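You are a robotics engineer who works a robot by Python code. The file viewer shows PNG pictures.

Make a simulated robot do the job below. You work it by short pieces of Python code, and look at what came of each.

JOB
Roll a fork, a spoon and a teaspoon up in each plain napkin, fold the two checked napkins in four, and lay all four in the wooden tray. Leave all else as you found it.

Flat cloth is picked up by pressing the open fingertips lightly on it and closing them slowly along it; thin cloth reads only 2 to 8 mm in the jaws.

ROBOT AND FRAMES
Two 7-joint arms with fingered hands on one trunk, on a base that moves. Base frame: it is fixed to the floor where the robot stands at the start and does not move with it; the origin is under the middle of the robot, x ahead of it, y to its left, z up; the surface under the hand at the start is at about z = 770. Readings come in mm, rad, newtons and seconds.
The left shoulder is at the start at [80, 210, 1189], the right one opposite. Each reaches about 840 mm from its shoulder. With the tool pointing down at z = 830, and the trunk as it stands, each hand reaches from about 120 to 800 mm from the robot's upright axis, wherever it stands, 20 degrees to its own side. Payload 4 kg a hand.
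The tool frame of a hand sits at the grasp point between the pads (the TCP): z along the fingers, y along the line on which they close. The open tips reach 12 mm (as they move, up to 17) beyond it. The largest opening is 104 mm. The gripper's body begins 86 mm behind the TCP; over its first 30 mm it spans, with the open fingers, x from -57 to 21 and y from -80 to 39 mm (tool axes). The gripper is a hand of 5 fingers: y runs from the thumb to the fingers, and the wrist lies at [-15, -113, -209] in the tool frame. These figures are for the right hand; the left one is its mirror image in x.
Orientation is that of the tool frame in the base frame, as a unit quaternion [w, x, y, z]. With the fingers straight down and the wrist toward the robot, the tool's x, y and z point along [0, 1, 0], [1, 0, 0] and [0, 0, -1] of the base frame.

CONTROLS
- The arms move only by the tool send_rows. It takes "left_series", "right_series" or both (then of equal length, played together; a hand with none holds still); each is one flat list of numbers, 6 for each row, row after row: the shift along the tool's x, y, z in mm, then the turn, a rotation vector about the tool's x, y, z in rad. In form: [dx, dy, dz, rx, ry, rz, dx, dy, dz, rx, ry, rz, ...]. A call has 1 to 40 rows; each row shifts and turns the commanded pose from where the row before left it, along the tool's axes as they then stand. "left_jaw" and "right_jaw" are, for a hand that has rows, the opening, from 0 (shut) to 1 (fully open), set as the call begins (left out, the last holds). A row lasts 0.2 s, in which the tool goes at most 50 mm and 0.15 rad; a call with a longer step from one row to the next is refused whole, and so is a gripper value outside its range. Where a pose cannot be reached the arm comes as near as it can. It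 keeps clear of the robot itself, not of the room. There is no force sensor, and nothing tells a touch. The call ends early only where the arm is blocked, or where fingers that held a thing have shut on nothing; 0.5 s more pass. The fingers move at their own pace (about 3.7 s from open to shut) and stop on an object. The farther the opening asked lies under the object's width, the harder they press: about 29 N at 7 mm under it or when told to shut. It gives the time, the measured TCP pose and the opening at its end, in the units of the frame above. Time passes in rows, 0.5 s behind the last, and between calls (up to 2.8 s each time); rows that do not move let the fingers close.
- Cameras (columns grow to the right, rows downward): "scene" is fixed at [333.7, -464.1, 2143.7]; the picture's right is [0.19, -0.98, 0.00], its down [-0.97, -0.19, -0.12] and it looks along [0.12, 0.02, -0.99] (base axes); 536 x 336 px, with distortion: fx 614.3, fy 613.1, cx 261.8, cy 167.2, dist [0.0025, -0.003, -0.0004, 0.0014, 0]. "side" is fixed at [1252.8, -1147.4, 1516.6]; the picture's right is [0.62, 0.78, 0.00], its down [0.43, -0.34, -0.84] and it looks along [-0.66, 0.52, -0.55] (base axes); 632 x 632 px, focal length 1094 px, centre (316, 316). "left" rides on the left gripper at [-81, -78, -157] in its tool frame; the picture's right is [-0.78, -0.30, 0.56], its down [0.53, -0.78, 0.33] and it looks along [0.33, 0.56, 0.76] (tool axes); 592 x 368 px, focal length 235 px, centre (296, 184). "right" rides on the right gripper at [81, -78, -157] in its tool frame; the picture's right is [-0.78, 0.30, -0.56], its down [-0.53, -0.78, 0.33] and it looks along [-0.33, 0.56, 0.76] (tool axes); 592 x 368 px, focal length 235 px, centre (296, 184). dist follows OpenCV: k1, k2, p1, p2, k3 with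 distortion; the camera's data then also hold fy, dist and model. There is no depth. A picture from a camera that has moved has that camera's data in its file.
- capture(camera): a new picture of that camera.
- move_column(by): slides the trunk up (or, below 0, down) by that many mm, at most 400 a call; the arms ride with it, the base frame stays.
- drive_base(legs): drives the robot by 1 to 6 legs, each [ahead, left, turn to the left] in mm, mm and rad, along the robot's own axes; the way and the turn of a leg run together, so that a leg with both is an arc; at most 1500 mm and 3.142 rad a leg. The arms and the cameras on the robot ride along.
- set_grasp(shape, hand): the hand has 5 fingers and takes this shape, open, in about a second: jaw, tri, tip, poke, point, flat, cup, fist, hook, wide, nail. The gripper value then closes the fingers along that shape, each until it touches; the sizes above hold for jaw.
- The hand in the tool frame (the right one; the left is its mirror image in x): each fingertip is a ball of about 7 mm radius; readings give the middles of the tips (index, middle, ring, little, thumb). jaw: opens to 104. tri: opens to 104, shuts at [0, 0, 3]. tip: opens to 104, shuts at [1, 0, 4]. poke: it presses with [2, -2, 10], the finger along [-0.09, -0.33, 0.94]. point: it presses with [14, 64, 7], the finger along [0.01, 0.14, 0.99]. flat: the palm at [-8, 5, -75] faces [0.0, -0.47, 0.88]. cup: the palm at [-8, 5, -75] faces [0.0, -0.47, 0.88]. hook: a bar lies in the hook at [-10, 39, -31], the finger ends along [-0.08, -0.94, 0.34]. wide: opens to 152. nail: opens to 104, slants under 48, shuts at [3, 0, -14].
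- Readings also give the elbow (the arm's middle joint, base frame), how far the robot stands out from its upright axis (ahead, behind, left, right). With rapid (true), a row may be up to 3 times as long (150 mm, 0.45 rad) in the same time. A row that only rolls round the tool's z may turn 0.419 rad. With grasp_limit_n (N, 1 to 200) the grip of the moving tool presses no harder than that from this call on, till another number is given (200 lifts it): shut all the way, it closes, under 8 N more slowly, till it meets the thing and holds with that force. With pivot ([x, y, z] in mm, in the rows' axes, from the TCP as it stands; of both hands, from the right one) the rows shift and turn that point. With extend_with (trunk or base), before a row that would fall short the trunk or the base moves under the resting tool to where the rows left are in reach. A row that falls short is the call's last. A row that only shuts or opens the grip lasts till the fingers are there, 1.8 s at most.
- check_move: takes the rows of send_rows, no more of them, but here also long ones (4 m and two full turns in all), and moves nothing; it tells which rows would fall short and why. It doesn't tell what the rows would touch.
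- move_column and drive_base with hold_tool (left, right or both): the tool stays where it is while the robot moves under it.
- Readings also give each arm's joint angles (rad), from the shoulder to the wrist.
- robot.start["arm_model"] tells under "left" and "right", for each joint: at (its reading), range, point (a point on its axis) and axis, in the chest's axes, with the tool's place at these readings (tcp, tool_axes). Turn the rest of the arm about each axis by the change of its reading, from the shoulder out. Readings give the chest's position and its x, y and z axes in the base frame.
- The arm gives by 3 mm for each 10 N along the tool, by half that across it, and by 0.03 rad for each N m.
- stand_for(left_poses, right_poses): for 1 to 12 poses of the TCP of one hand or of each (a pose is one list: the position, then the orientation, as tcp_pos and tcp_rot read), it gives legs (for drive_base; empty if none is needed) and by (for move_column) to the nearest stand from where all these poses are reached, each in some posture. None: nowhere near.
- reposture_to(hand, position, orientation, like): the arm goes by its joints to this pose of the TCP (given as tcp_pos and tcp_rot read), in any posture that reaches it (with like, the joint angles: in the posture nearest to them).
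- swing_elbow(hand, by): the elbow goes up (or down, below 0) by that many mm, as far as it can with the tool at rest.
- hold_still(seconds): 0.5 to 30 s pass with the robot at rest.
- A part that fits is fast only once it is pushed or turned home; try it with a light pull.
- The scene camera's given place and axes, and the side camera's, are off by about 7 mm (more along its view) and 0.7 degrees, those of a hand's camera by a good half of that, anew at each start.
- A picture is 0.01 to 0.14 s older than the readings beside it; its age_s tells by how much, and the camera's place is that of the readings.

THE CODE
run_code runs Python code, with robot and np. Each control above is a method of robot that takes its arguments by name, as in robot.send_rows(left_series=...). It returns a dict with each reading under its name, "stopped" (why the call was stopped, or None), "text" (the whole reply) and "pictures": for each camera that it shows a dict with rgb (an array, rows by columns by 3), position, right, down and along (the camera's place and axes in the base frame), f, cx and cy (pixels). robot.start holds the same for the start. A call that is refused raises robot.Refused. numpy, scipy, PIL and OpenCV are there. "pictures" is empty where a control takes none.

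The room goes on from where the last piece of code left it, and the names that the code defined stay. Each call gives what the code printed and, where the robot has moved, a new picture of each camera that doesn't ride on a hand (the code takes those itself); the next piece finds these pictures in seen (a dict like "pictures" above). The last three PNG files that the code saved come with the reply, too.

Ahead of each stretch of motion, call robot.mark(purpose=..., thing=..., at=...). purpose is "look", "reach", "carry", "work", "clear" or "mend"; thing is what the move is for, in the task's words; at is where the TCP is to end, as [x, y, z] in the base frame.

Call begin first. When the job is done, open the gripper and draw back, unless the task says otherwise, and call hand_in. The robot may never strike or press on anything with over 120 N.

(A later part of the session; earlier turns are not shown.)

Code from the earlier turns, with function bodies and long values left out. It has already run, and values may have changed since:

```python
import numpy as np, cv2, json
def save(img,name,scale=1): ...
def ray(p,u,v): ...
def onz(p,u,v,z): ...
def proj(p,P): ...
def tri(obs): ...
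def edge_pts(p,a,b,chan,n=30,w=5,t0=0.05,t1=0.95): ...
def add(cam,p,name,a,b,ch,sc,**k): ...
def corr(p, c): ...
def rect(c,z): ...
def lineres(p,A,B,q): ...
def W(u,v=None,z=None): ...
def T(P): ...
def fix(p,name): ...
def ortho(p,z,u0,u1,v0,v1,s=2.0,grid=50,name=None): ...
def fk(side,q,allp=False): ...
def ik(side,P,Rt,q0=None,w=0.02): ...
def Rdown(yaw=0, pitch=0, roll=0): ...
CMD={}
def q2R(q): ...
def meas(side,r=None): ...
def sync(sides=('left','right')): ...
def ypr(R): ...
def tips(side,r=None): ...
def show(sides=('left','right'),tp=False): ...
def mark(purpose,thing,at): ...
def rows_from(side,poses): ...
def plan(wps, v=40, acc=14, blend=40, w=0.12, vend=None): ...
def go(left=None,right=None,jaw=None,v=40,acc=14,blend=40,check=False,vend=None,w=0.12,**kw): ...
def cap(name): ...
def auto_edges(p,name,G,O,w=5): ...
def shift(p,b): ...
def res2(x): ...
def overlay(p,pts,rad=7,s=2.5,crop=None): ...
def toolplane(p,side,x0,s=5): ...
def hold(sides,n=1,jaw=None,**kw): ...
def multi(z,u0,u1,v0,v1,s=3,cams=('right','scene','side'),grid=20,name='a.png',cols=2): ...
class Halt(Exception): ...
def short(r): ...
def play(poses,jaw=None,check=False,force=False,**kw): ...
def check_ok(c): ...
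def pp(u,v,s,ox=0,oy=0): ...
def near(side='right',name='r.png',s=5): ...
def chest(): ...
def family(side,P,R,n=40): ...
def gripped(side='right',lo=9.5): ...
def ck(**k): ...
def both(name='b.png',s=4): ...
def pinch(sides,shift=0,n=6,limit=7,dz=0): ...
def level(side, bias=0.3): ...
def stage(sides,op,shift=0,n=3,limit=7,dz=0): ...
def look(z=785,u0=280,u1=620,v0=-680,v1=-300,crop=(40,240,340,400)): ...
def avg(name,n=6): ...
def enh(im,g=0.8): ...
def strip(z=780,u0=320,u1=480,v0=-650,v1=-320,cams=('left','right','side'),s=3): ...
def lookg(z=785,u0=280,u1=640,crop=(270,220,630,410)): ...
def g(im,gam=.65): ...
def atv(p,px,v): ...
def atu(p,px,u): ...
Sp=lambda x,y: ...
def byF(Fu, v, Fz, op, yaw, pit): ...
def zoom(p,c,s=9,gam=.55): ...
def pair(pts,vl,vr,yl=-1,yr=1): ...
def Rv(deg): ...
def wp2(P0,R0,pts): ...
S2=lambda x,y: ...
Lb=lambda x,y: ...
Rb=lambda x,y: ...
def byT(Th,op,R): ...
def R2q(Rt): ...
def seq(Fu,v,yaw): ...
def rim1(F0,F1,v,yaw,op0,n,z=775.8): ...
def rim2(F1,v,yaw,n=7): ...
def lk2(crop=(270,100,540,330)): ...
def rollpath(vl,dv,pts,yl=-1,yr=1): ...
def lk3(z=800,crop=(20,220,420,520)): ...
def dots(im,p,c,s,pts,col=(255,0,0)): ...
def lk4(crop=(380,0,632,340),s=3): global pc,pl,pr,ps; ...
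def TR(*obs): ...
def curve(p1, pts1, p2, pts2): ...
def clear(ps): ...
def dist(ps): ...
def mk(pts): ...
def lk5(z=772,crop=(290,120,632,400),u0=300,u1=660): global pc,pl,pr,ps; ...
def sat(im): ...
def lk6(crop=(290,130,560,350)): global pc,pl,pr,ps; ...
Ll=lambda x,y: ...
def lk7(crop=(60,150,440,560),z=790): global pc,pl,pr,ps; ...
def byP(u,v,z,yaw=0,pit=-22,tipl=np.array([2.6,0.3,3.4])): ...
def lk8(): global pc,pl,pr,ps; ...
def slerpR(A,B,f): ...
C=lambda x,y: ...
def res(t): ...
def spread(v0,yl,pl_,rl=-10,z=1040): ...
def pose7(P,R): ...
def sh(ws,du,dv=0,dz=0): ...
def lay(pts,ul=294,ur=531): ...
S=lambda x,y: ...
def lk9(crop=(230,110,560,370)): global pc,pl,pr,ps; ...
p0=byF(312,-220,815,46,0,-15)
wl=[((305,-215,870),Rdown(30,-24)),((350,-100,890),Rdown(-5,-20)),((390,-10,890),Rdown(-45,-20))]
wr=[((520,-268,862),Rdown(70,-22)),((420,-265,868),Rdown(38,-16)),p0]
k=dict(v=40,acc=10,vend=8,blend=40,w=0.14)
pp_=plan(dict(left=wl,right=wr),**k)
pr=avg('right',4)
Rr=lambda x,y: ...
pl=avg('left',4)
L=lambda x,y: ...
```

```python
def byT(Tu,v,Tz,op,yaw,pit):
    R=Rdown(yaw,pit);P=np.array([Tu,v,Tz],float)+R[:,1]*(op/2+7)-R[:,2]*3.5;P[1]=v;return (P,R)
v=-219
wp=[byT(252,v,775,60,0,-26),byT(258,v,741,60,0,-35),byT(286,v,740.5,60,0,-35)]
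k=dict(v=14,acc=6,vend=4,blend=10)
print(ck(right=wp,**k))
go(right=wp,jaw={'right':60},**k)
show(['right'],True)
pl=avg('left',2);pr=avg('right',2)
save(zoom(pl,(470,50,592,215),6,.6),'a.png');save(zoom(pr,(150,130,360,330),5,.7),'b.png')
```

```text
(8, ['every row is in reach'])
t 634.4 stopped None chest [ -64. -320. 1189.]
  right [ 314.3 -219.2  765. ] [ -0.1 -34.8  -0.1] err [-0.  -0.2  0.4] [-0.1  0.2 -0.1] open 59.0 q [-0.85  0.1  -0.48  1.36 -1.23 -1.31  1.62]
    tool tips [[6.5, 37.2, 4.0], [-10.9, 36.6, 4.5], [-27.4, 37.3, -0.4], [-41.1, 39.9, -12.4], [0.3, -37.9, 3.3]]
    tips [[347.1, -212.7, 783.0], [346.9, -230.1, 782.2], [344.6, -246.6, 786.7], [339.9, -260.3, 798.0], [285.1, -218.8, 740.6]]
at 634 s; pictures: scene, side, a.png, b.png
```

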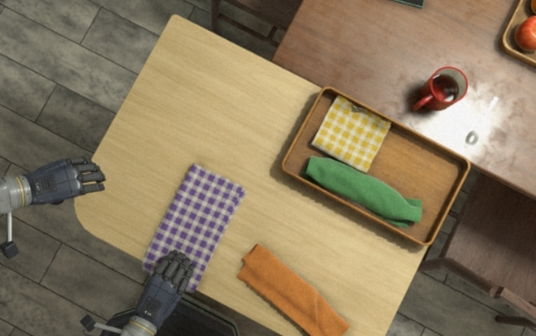

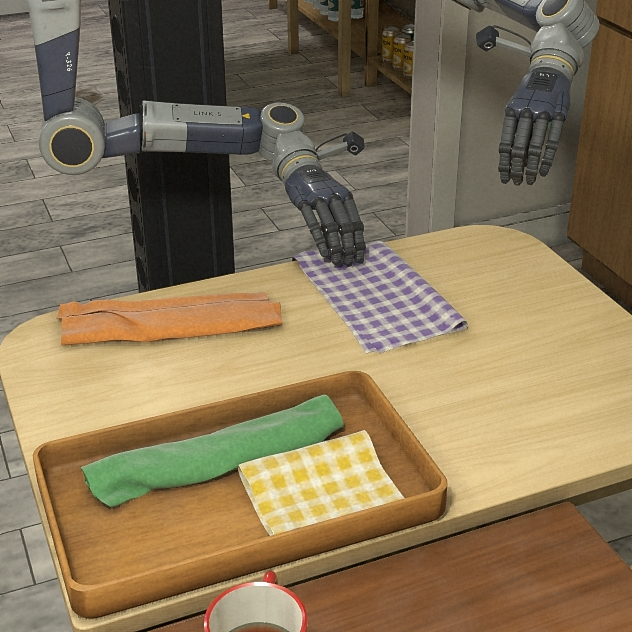

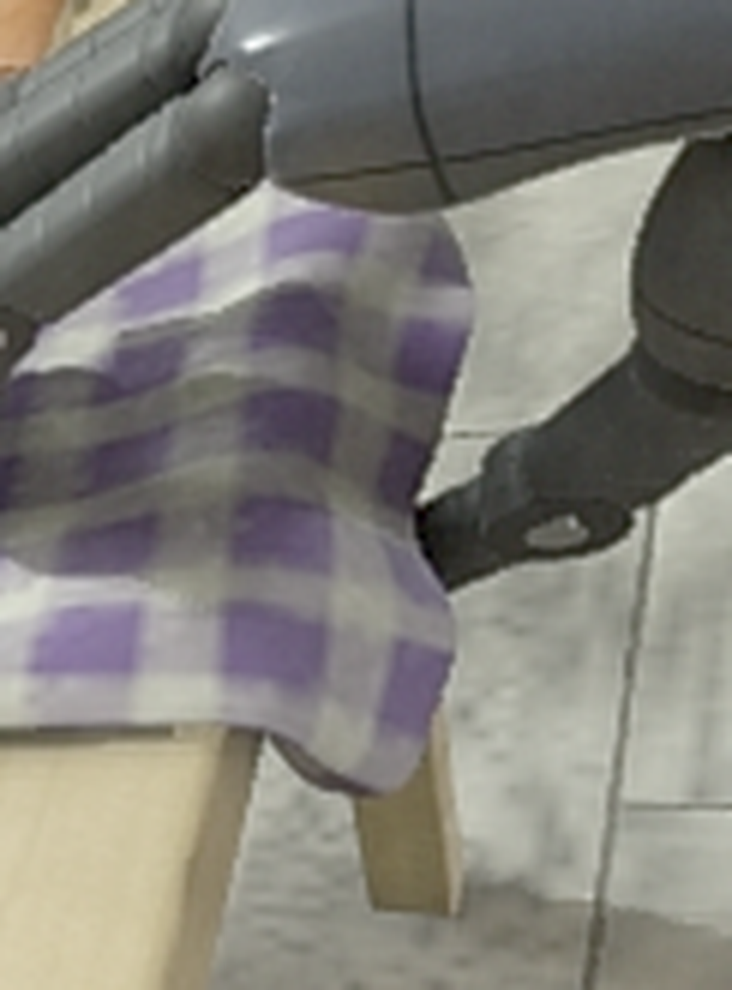

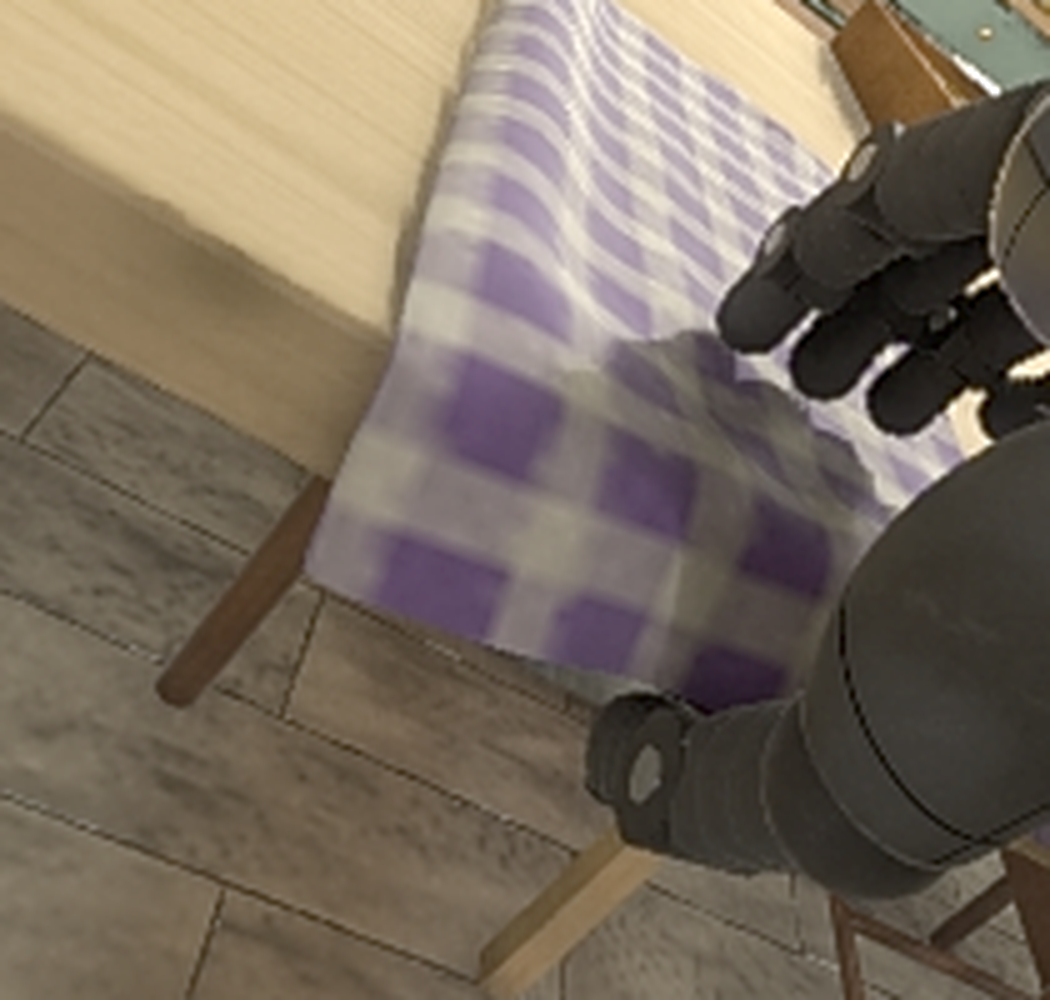

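```python
pr=avg('right',8);pl=avg('left',6)
im=zoom(pr,(235,240,315,300),14,.45)
tp=tips('right')[4]
for X in [tp,tp+[7,0,0],tp+[0,0,7],(297.5,-205,770.5),(297.5,-205,750),(297.5,-205,742),(290,-205,748),(283,-205,750)]:
    q=(proj(pr,W(X))-[235,240]+.5)*14;print(np.round(X),q.round());cv2.circle(im,(int(q[0]),int(q[1])),4,(255,0,0),-1)
save(im,'b.png');save(zoom(pl,(505,115,592,190),12,.45),'a.png')
```

```text
[ 285. -219.  741.] [597. 549.]
[ 292. -219.  741.] [597. 444.]
[ 285. -219.  748.] [680. 469.]
[ 298. -205.  770.] [ 734. -102.]
[ 298. -205.  750.] [495. 150.]
[ 298. -205.  742.] [407. 244.]
[ 290 -205  748] [468. 277.]
[ 283 -205  750] [487. 357.]
at 634 s; pictures: b.png, a.png
```

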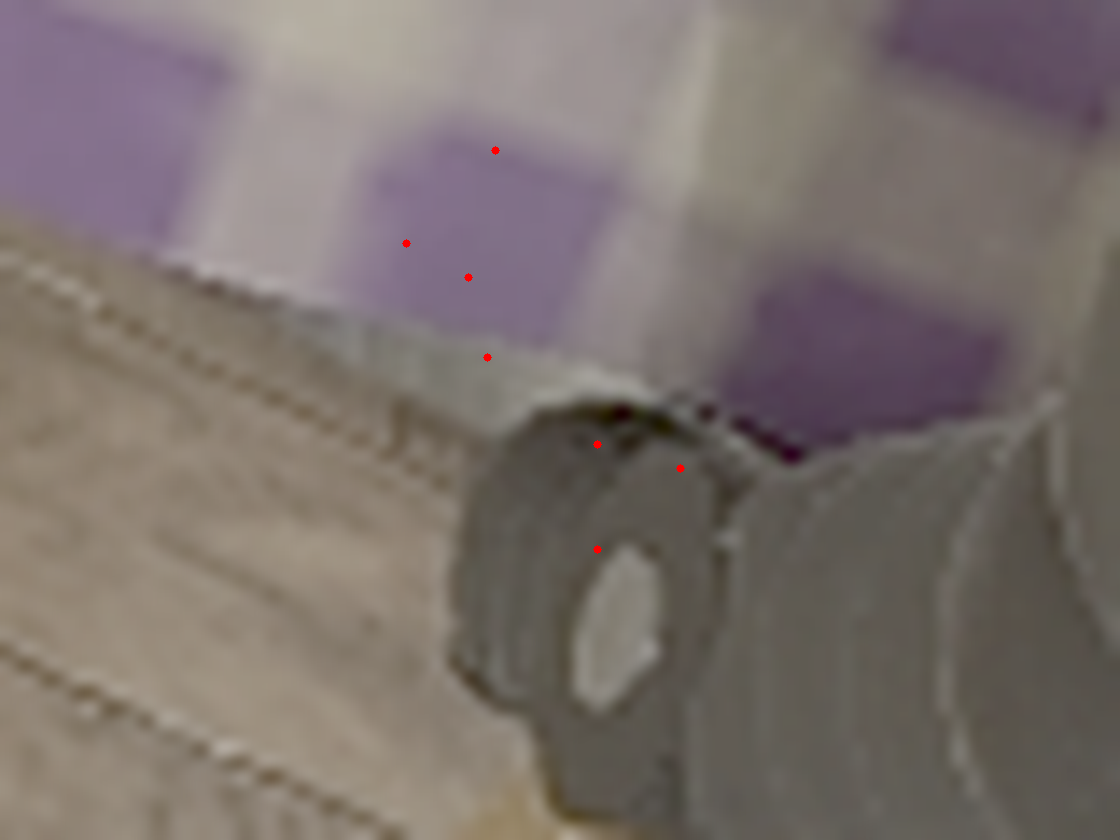

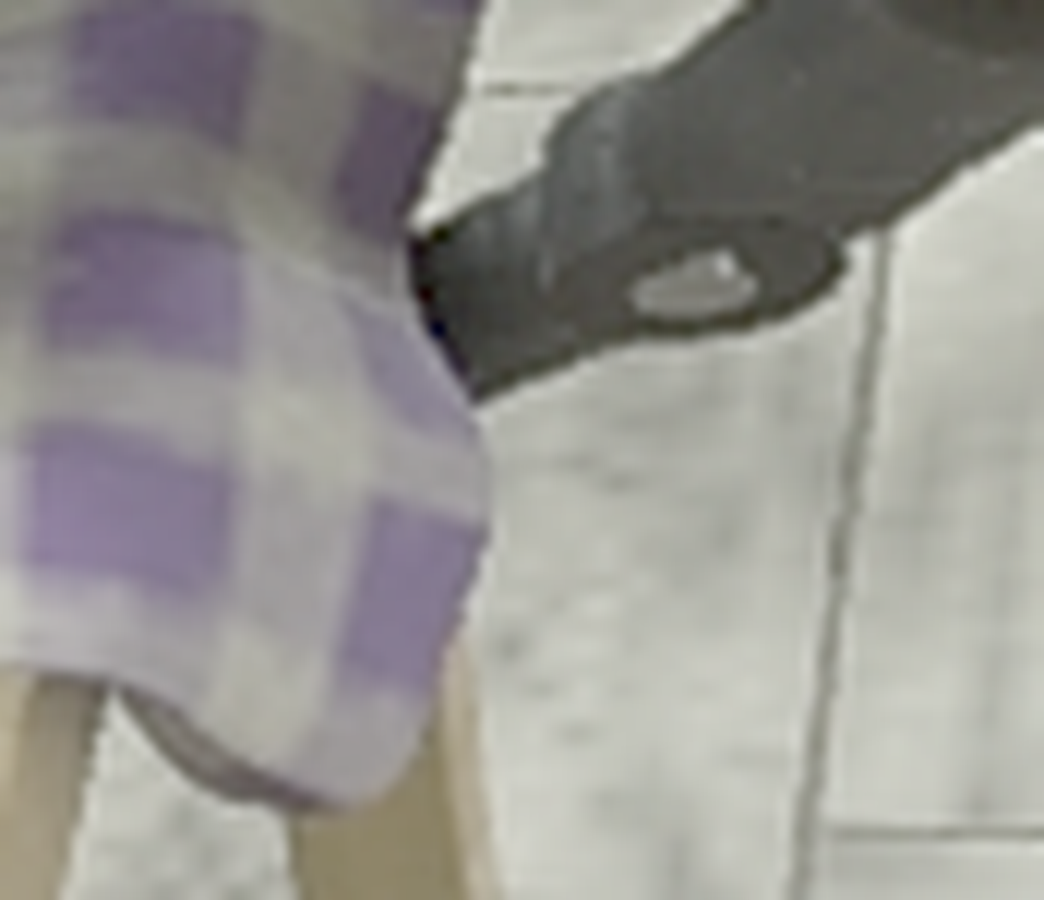

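```python
go(right=[byT(286,v,732,60,0,-43),byT(289,v,733,60,0,-42)],v=6,acc=4,vend=3,blend=2,w=0.06)
show(['right'],True)
pr=avg('right',4);pl=avg('left',4)
save(zoom(pr,(205,220,325,310),9,.45),'b.png');save(zoom(pl,(495,105,592,200),10,.45),'a.png')
```

```text
t 635.5 stopped None chest [ -64. -320. 1189.]
  right [ 313.5 -218.8  761. ] [ -0.3 -42.4   0.1] err [-0.7  0.2  0.6] [-0.3 -0.4  0.1] open 59.0 q [-0.87  0.1  -0.51  1.25 -1.38 -1.35  1.77]
    tool tips [[6.5, 37.2, 4.0], [-10.9, 36.6, 4.5], [-27.4, 37.3, -0.4], [-41.1, 39.9, -12.4], [0.3, -37.9, 3.3]]
    tips [[343.7, -212.4, 783.1], [343.5, -229.8, 782.3], [340.6, -246.3, 786.4], [334.4, -260.0, 797.0], [287.7, -218.3, 733.0]]
at 636 s; pictures: scene, side, b.png, a.png
```

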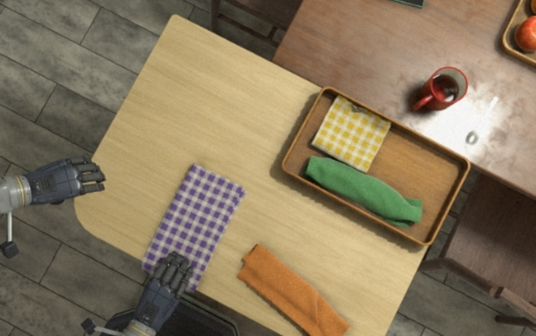

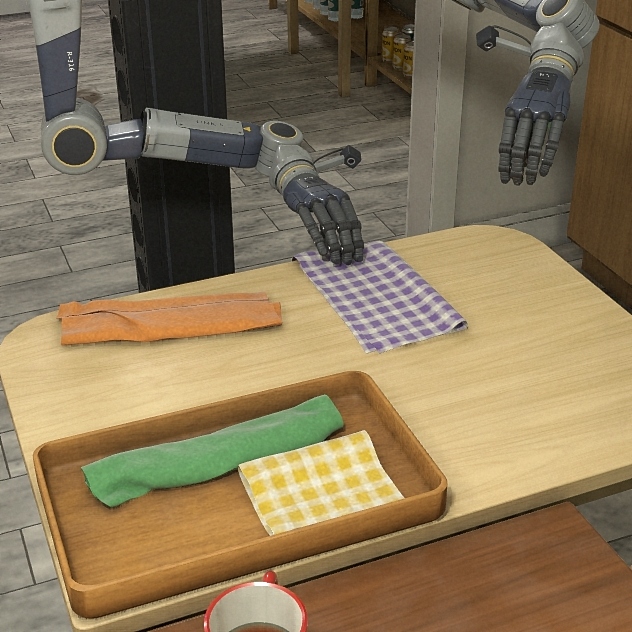

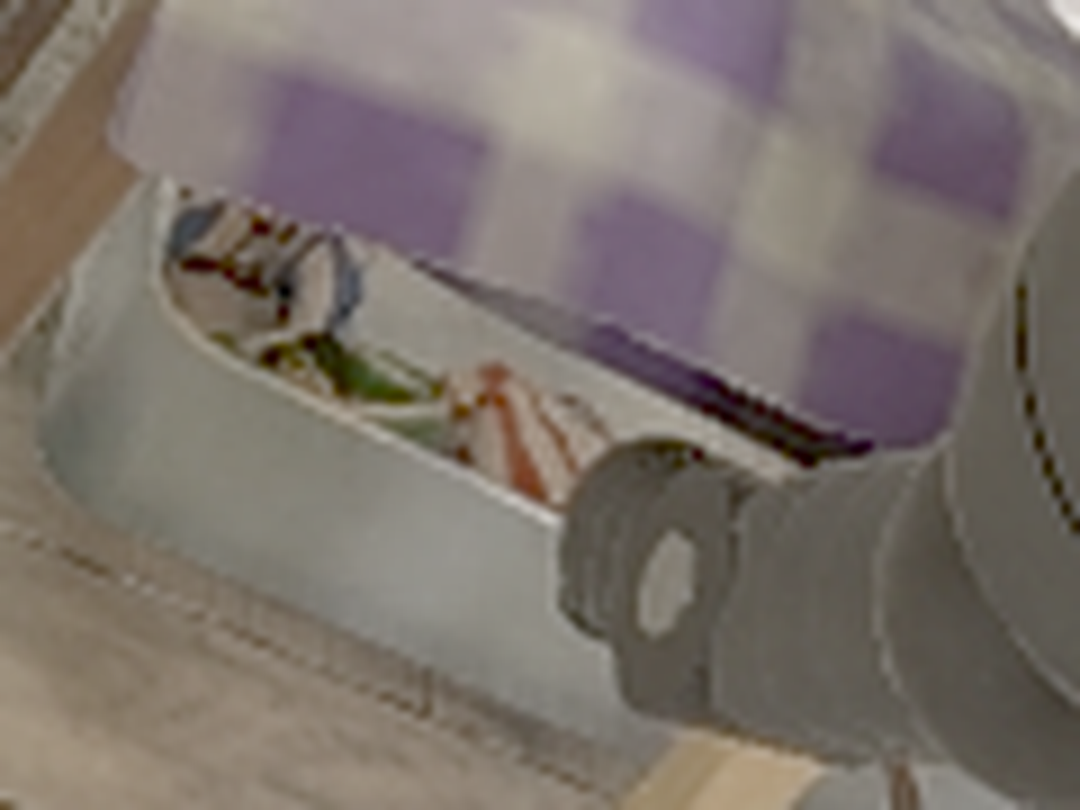

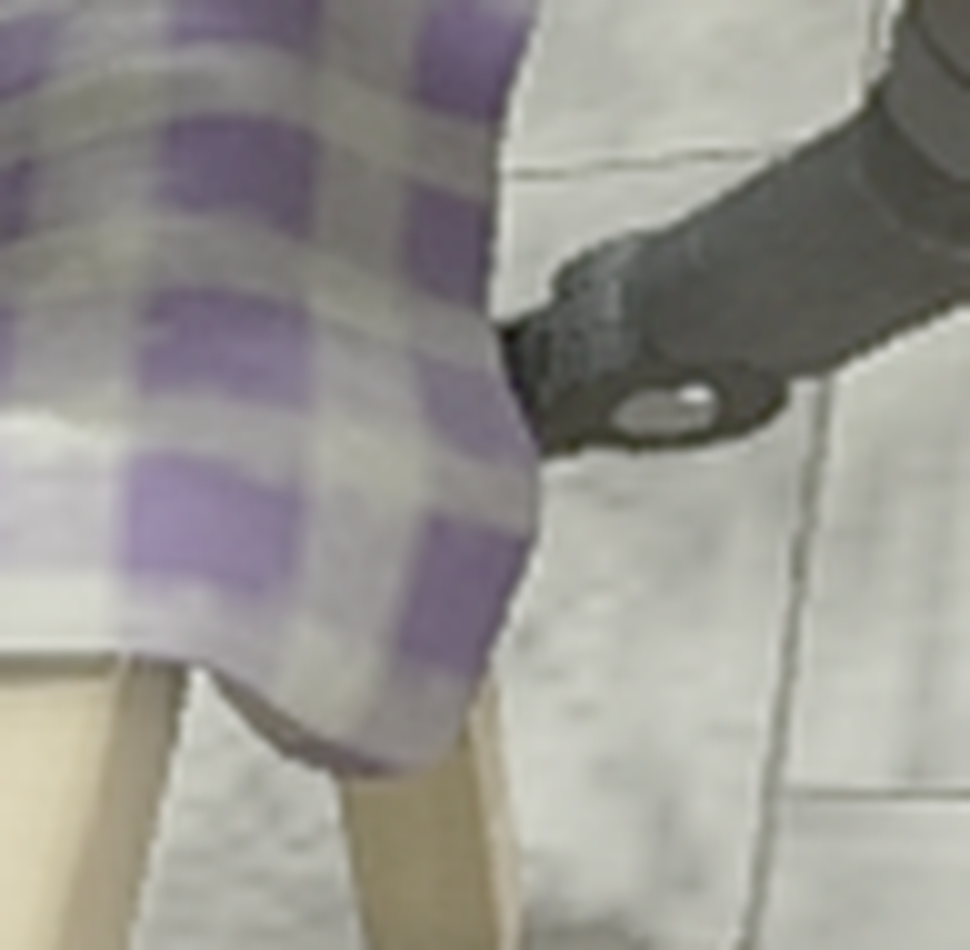

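```python
zs=[737,744,751,757,761,762,762.5,763];ps_=[-42,-41,-39,-37,-35,-33,-31,-29]
rows=[byT(287.5,v,z,max(17,59-5.5*(k+1)),0,p) for k,(z,p) in enumerate(zip(zs,ps_))]
play({'right':rows},jaw={'right':17},grasp_limit_n=10)
show(['right'],True)
pr=avg('right',2);pl=avg('left',2)
save(zoom(pr,(170,150,345,310),6,.55),'b.png');save(zoom(pl,(460,60,592,210),7,.55),'a.png')
```

```text
STOPPED stopped in row 6 (right hand): the held thing left the tool; the commanded pose is now the measured one []
t 637.0 stopped stopped in row 6 (right hand): the held thing left the tool; the commanded pose is now the measured one chest [ -64. -320. 1189.]
  left [390.4  -9.7 889.3] [-45.1 -20.1  -0.1] err [ 0.4  0.3 -0.7] [-0.1 -0.1 -0.1] open 26.9 q [-1.51 -1.01  1.55  1.64  1.83 -0.96 -1.06]
  right [ 302.1 -218.8  777.2] [ -0.1 -33.3   0. ] err [2.8 0.2 3.6] [-0.1 -4.3  0. ] open 22.3 q [-0.87  0.09 -0.49  1.43 -1.19 -1.36  1.56]
Traceback (most recent call last):
  File "code263", line 3, in <module>
    play({'right':rows},jaw={'right':17},grasp_limit_n=10)
    ~~~~^^^^^^^^^^^^^^^^^^^^^^^^^^^^^^^^^^^^^^^^^^^^^^^^^^
  File "code15", line 17, in play
    print('STOPPED',r['stopped'],short(r));show();raise Halt('run')
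                                                  ^^^^^^^^^^^^^^^^^
Halt: run
at 637 s; pictures: scene, side
```

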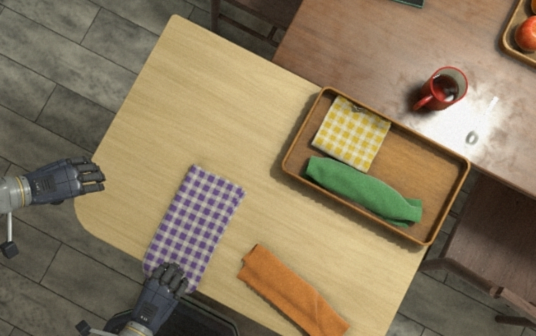

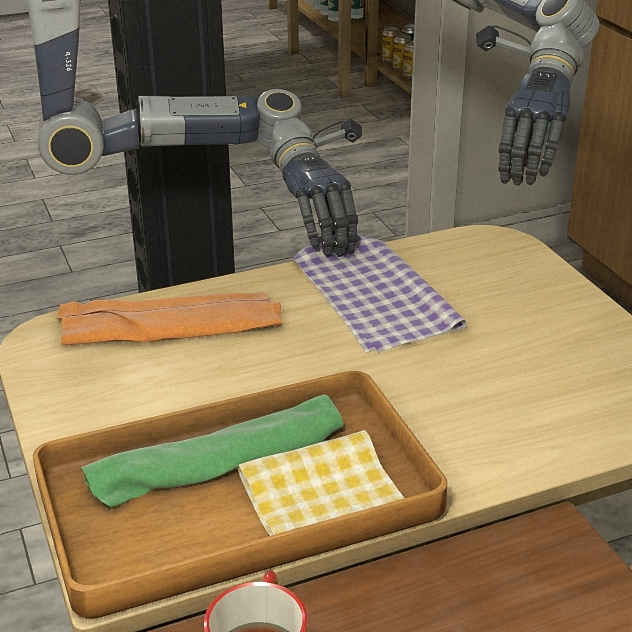

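```python
sync(['right']);show(['right'],True)
pr=avg('right',3);pl=avg('left',3)
save(zoom(pr,(170,150,345,310),6,.55),'b.png');save(zoom(pl,(460,60,592,210),7,.55),'a.png')
```

```text
t 637.0 stopped stopped in row 6 (right hand): the held thing left the tool; the commanded pose is now the measured one chest [ -64. -320. 1189.]
  right [ 302.1 -218.8  777.2] [ -0.1 -33.3   0. ] err [0. 0. 0.] [0. 0. 0.] open 22.3 q [-0.87  0.09 -0.49  1.43 -1.19 -1.36  1.56]
    tool tips [[5.8, 15.3, 3.2], [-10.9, 16.1, 3.5], [-26.6, 13.3, 0.8], [-42.8, 15.4, -12.7], [1.3, -15.9, 1.5]]
    tips [[316.7, -213.1, 782.9], [317.5, -229.8, 783.1], [313.7, -245.5, 783.8], [308.0, -261.7, 796.2], [289.7, -217.5, 767.2]]
at 638 s; pictures: b.png, a.png
```

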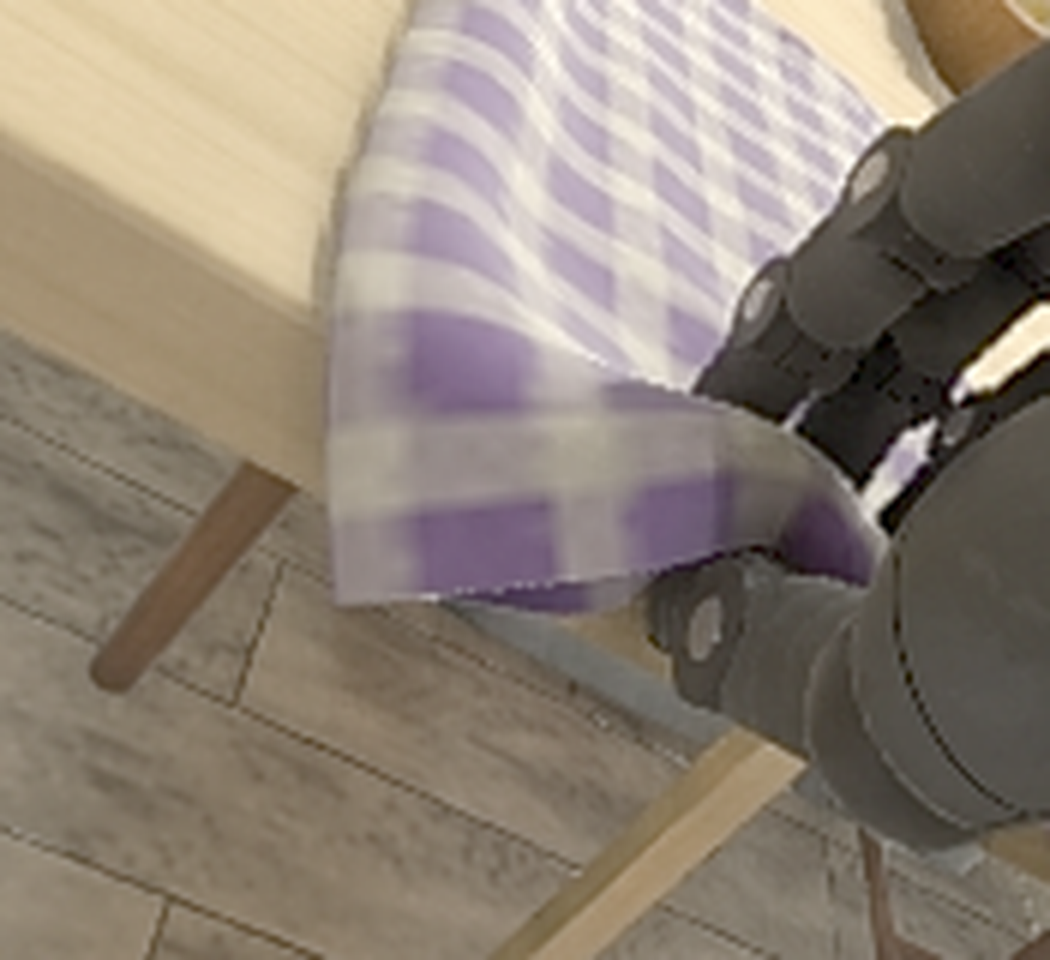

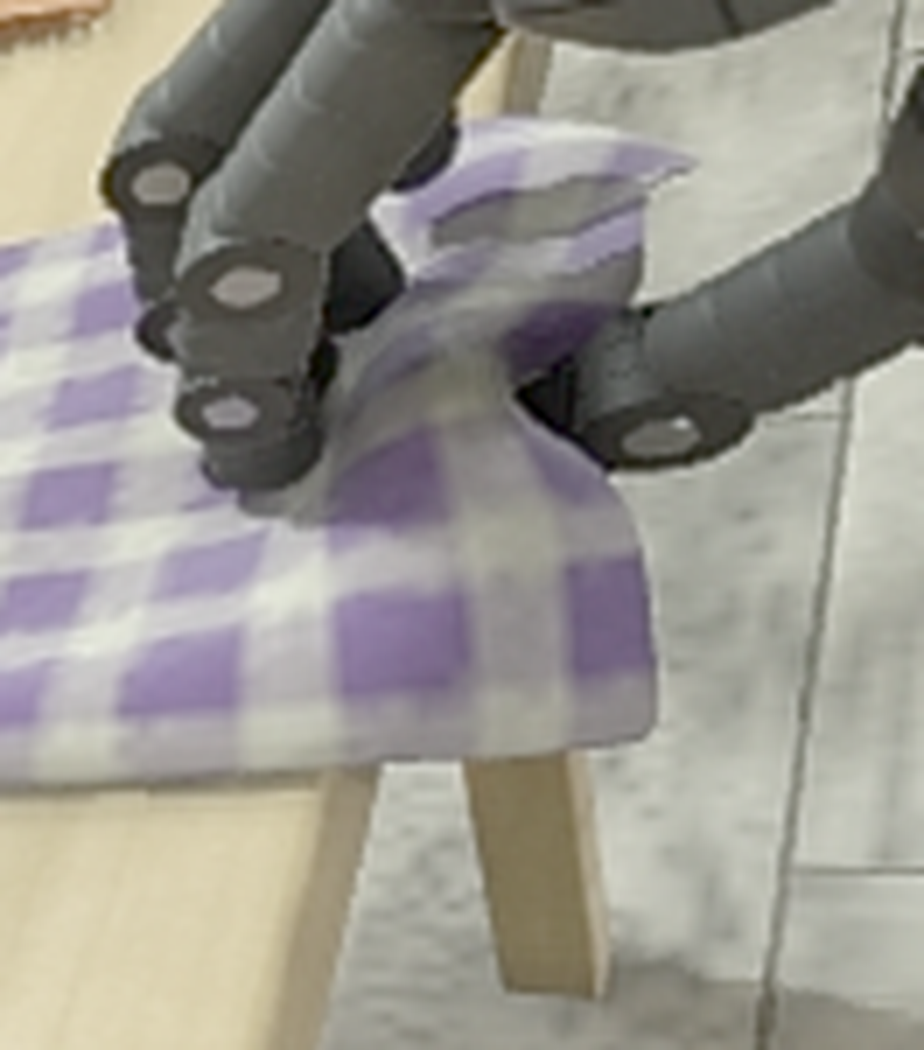

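```python
P,R=CMD['right']
go(right=[(P+[-2.5,0,12],R)],v=4,acc=3,vend=3)
show(['right'],True)
pr=avg('right',3);pl=avg('left',3)
save(zoom(pr,(170,150,345,310),6,.55),'b.png');save(zoom(pl,(460,50,592,200),7,.55),'a.png')
```

```text
t 639.4 stopped None chest [ -64. -320. 1189.]
  right [ 299.3 -218.9  789.2] [ -0.1 -33.3   0. ] err [-0.3 -0.1  0. ] [0. 0. 0.] open 13.0 q [-0.87  0.09 -0.5   1.47 -1.18 -1.38  1.53]
    tool tips [[5.5, 10.8, 3.9], [-10.7, 11.0, 3.0], [-26.0, 5.8, 1.2], [-43.4, 7.4, -12.4], [0.2, -15.2, 3.7]]
    tips [[310.5, -213.4, 791.9], [310.2, -229.6, 792.7], [304.8, -244.9, 791.4], [298.7, -262.3, 803.6], [288.7, -218.7, 777.8]]
at 640 s; pictures: scene, side, b.png, a.png
```

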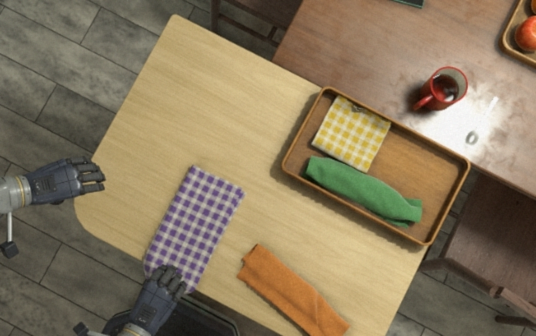

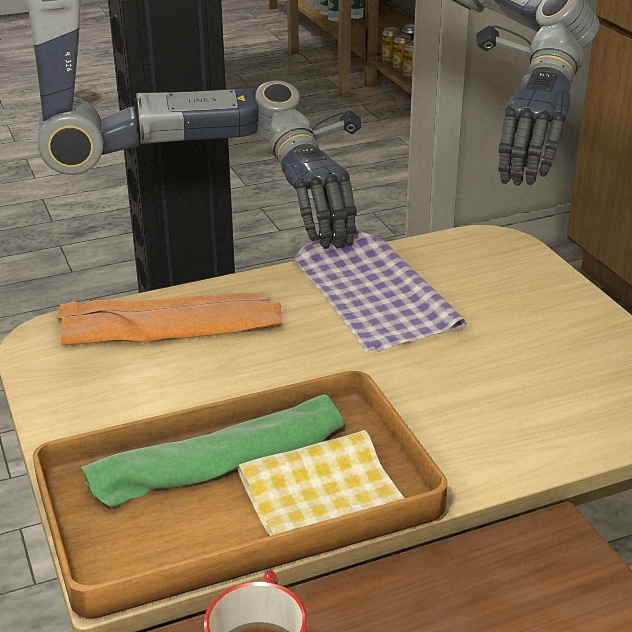

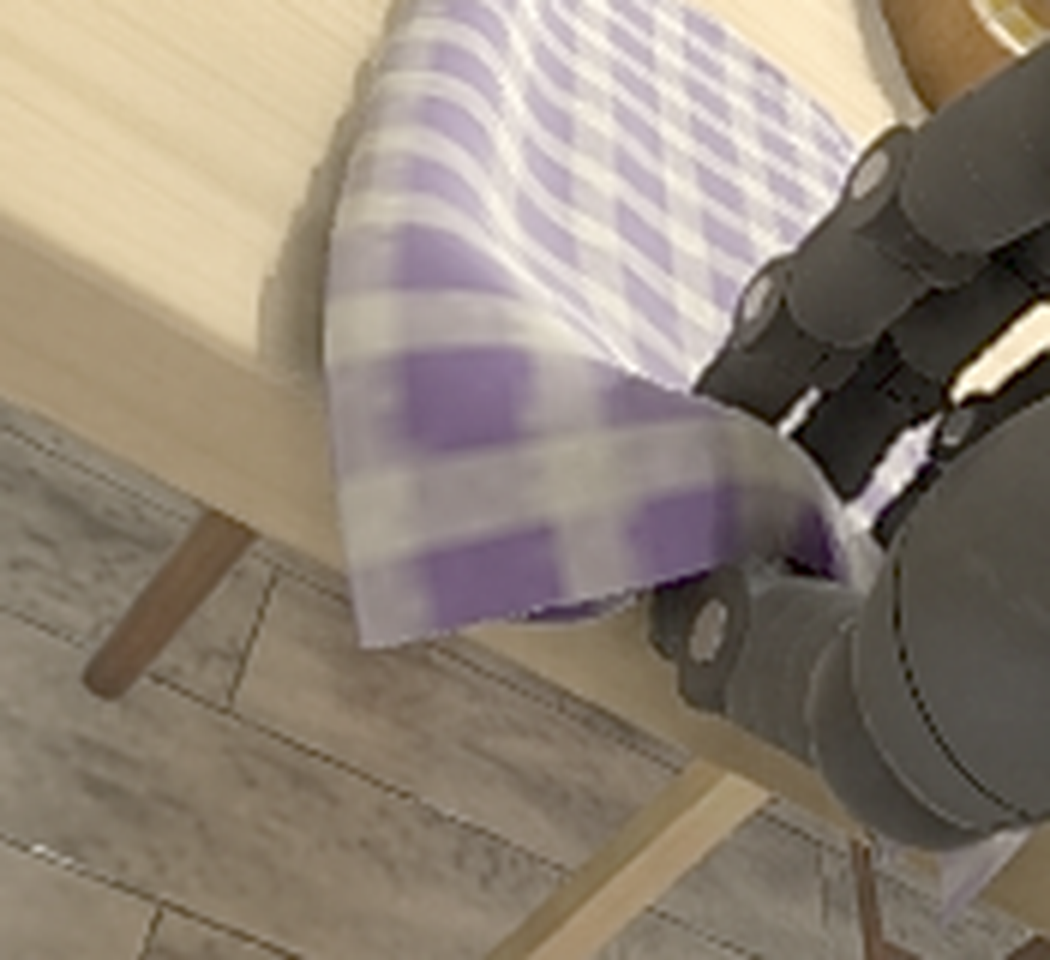

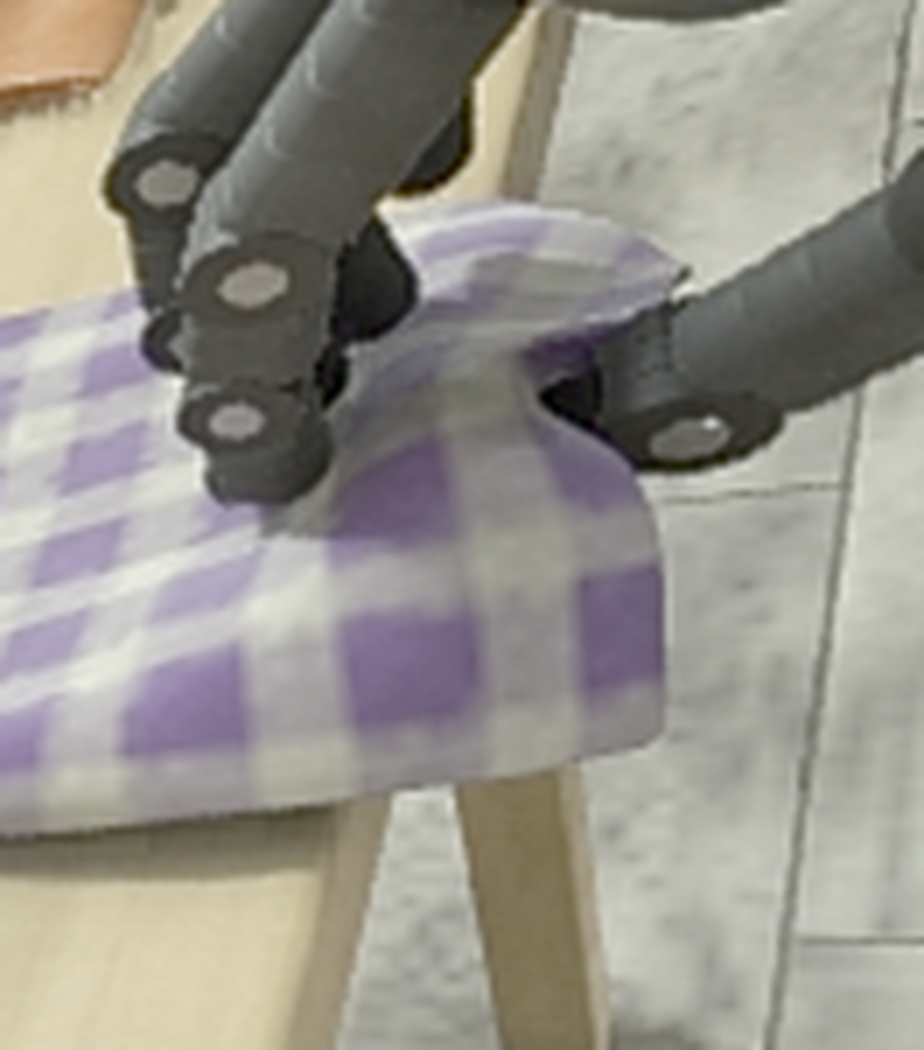

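```python
hold(['right'],1,jaw={'right':0},grasp_limit_n=10)
show(['right'],True)
pr=avg('right',2);pl=avg('left',2);a=zoom(pr,(170,150,345,310),5,.55);b=zoom(pl,(460,50,592,200),6,.55)
mark('carry','purple checked napkin',(470,-230,1050))
go(right=[((305,-219,810),Rdown(0,-32)),((340,-219,875),Rdown(0,-28))],v=22,acc=5,vend=15,blend=10,grasp_limit_n=12)
show(['right'],True)
pl=cap('left');pr=cap('right');ps=cap('side')
save(np.hstack([a,zoom(pr,(170,150,345,310),5,.55)]),'b.png');save(np.hstack([b,zoom(pl,(420,0,570,150),6,.6)]),'a.png')
save(zoom(ps,(270,130,500,370),4,.9),'d.png')
```

```text
t 640.5 stopped None chest [ -64. -320. 1189.]
  right [ 299.3 -218.8  789.1] [ -0.1 -33.4  -0. ] err [-0.3  0.  -0.1] [ 0.  -0.1 -0. ] open 7.1 q [-0.87  0.09 -0.5   1.47 -1.18 -1.38  1.53]
    tool tips [[6.2, 7.2, 2.9], [-11.0, 7.6, 2.0], [-26.5, 3.9, 1.2], [-43.5, 5.8, -12.3], [1.1, -7.5, -0.1]]
    tips [[306.9, -212.6, 790.6], [306.7, -229.8, 791.6], [303.2, -245.3, 790.3], [297.3, -262.3, 802.6], [293.0, -217.7, 785.1]]
t 642.3 stopped None chest [ -63. -320. 1189.]
  right [ 340.2 -218.4  875. ] [ -0.  -28.2  -0. ] err [0.2 0.6 0. ] [-0.  -0.2 -0. ] open 1.2 q [-0.8   0.23 -0.43  1.69 -0.96 -1.44  1.15]
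    tool tips [[5.6, 6.8, 4.1], [-10.7, 5.3, 3.3], [-27.3, -0.3, 0.1], [-43.3, 2.1, -11.7], [1.1, -5.8, 2.4]]
    tips [[348.1, -212.8, 874.6], [346.4, -229.1, 874.6], [340.0, -245.7, 874.8], [336.5, -261.7, 886.3], [336.2, -217.3, 870.1]]
at 643 s; pictures: scene, side, b.png, a.png, d.png
```

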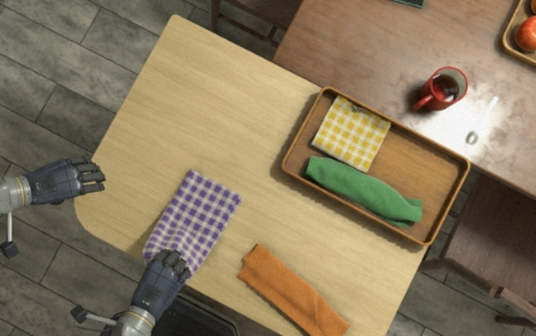

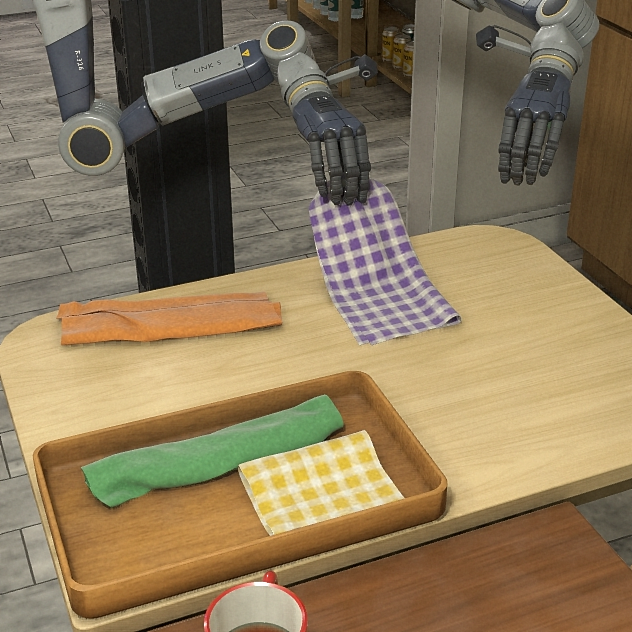

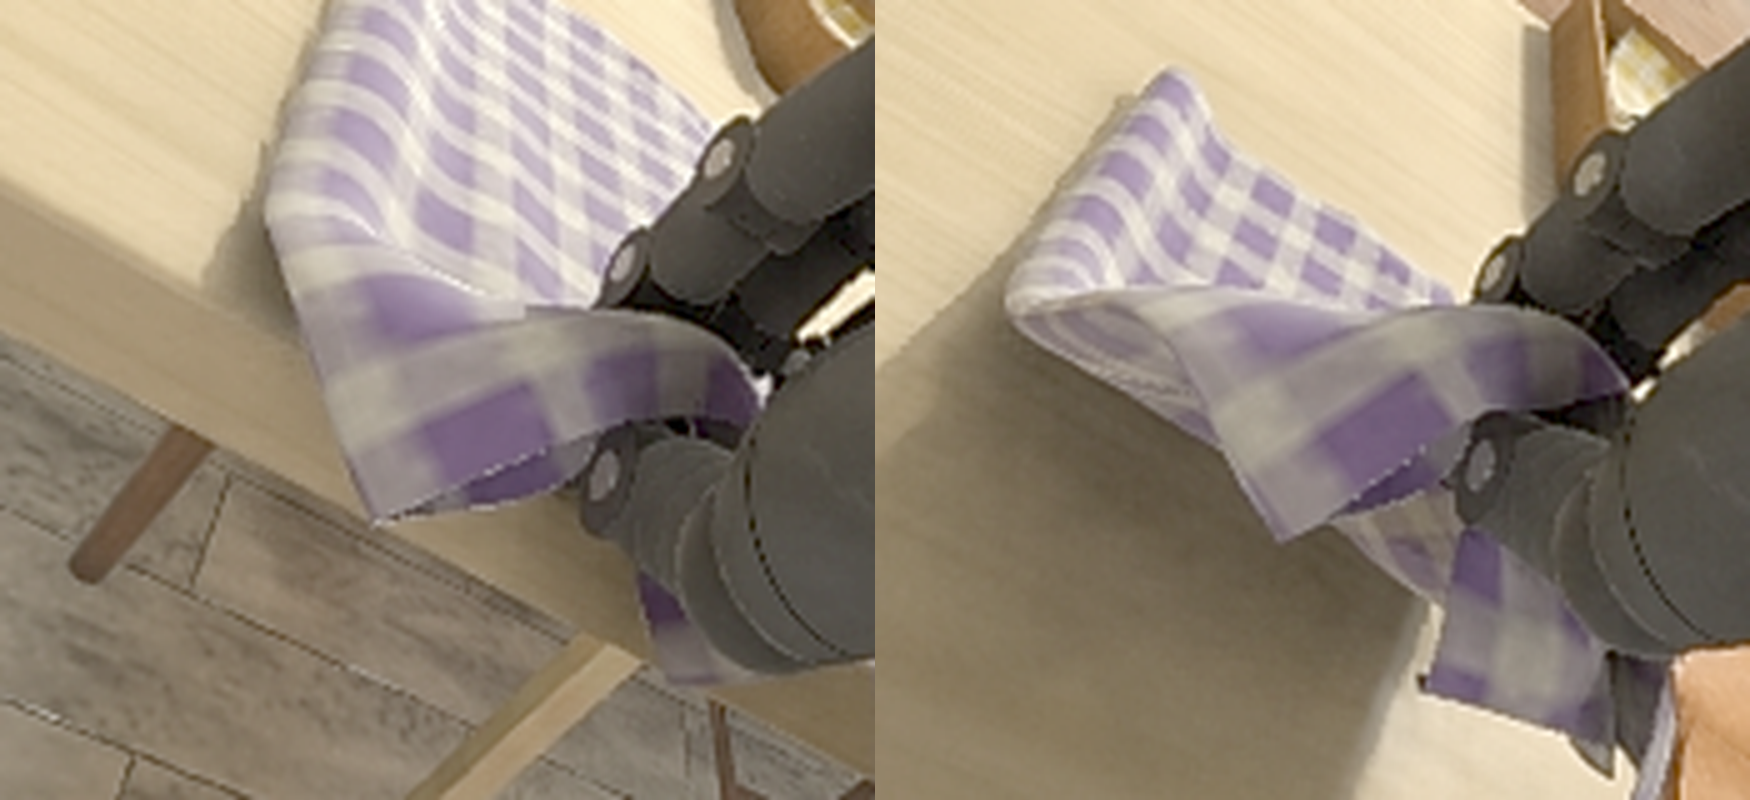

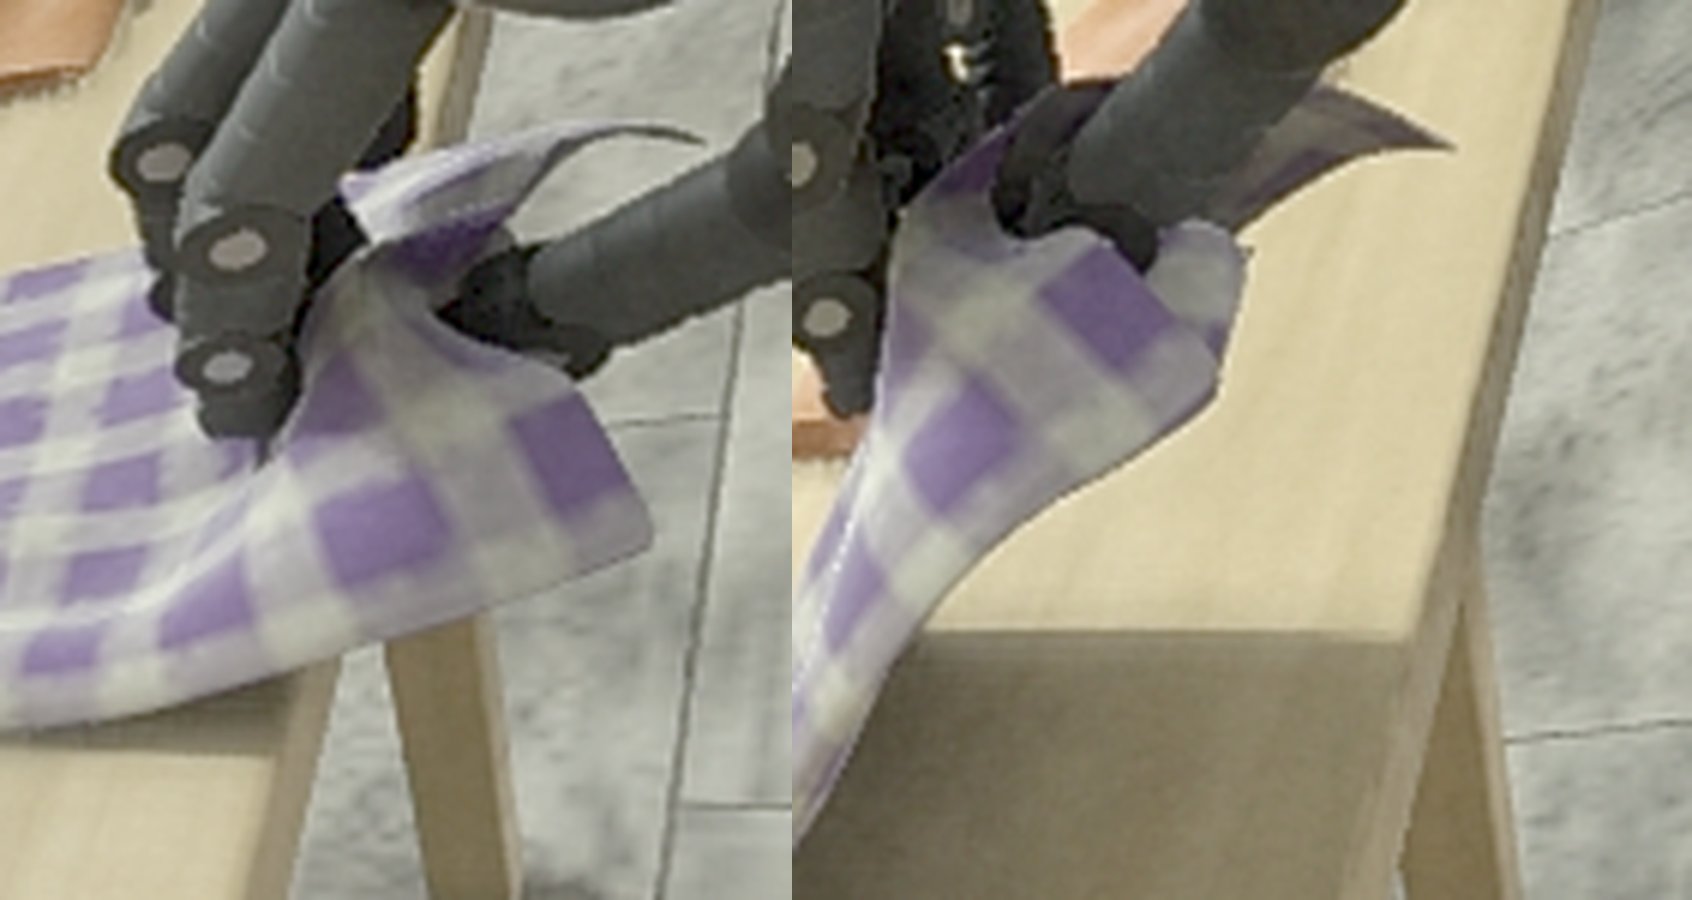

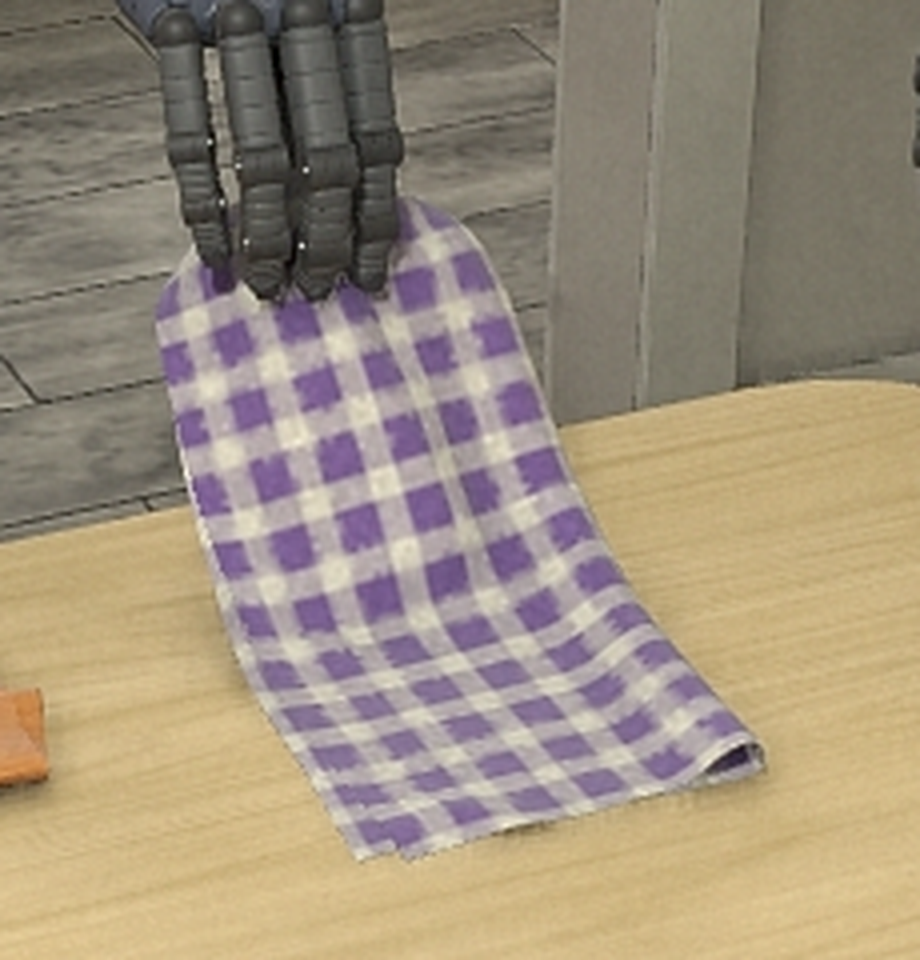

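```python
mark('carry','purple checked napkin',(755,-611,1080))
wp=[((420,-220,975),Rdown(0,-27)),((490,-240,1060),Rdown(0,-28)),((590,-480,1082),Rdown(0,-30)),((750,-611,1082),Rdown(0,-33))]
k=dict(v=28,acc=8,vend=5,blend=60)
print(ck(right=wp,**k))
go(right=wp,grasp_limit_n=12,**k)
show(['right'])
pl=avg('left',2);pr=avg('right',2);ps=avg('side',2);pc=avg('scene',2)
save(zoom(pr,(115,195,345,368),5,.6),'b.png');save(zoom(ps,(30,200,330,600),3,.9),'d.png');ortho(pc,830,600,960,-720,-420,2.6,name='a.png',grid=20)
```

```text
(29, ['every row is in reach'])
t 648.8 stopped None chest [ -62. -321. 1189.]
  right [ 750.2 -610.7 1082.1] [ -0.1 -33.2  -0.2] err [0.2 0.3 0.1] [-0.1 -0.2 -0.2] open 1.1 q [ 0.15  1.16  0.1   0.86  0.18 -0.81 -0.27]
at 650 s; pictures: scene, side, b.png, d.png, a.png
```

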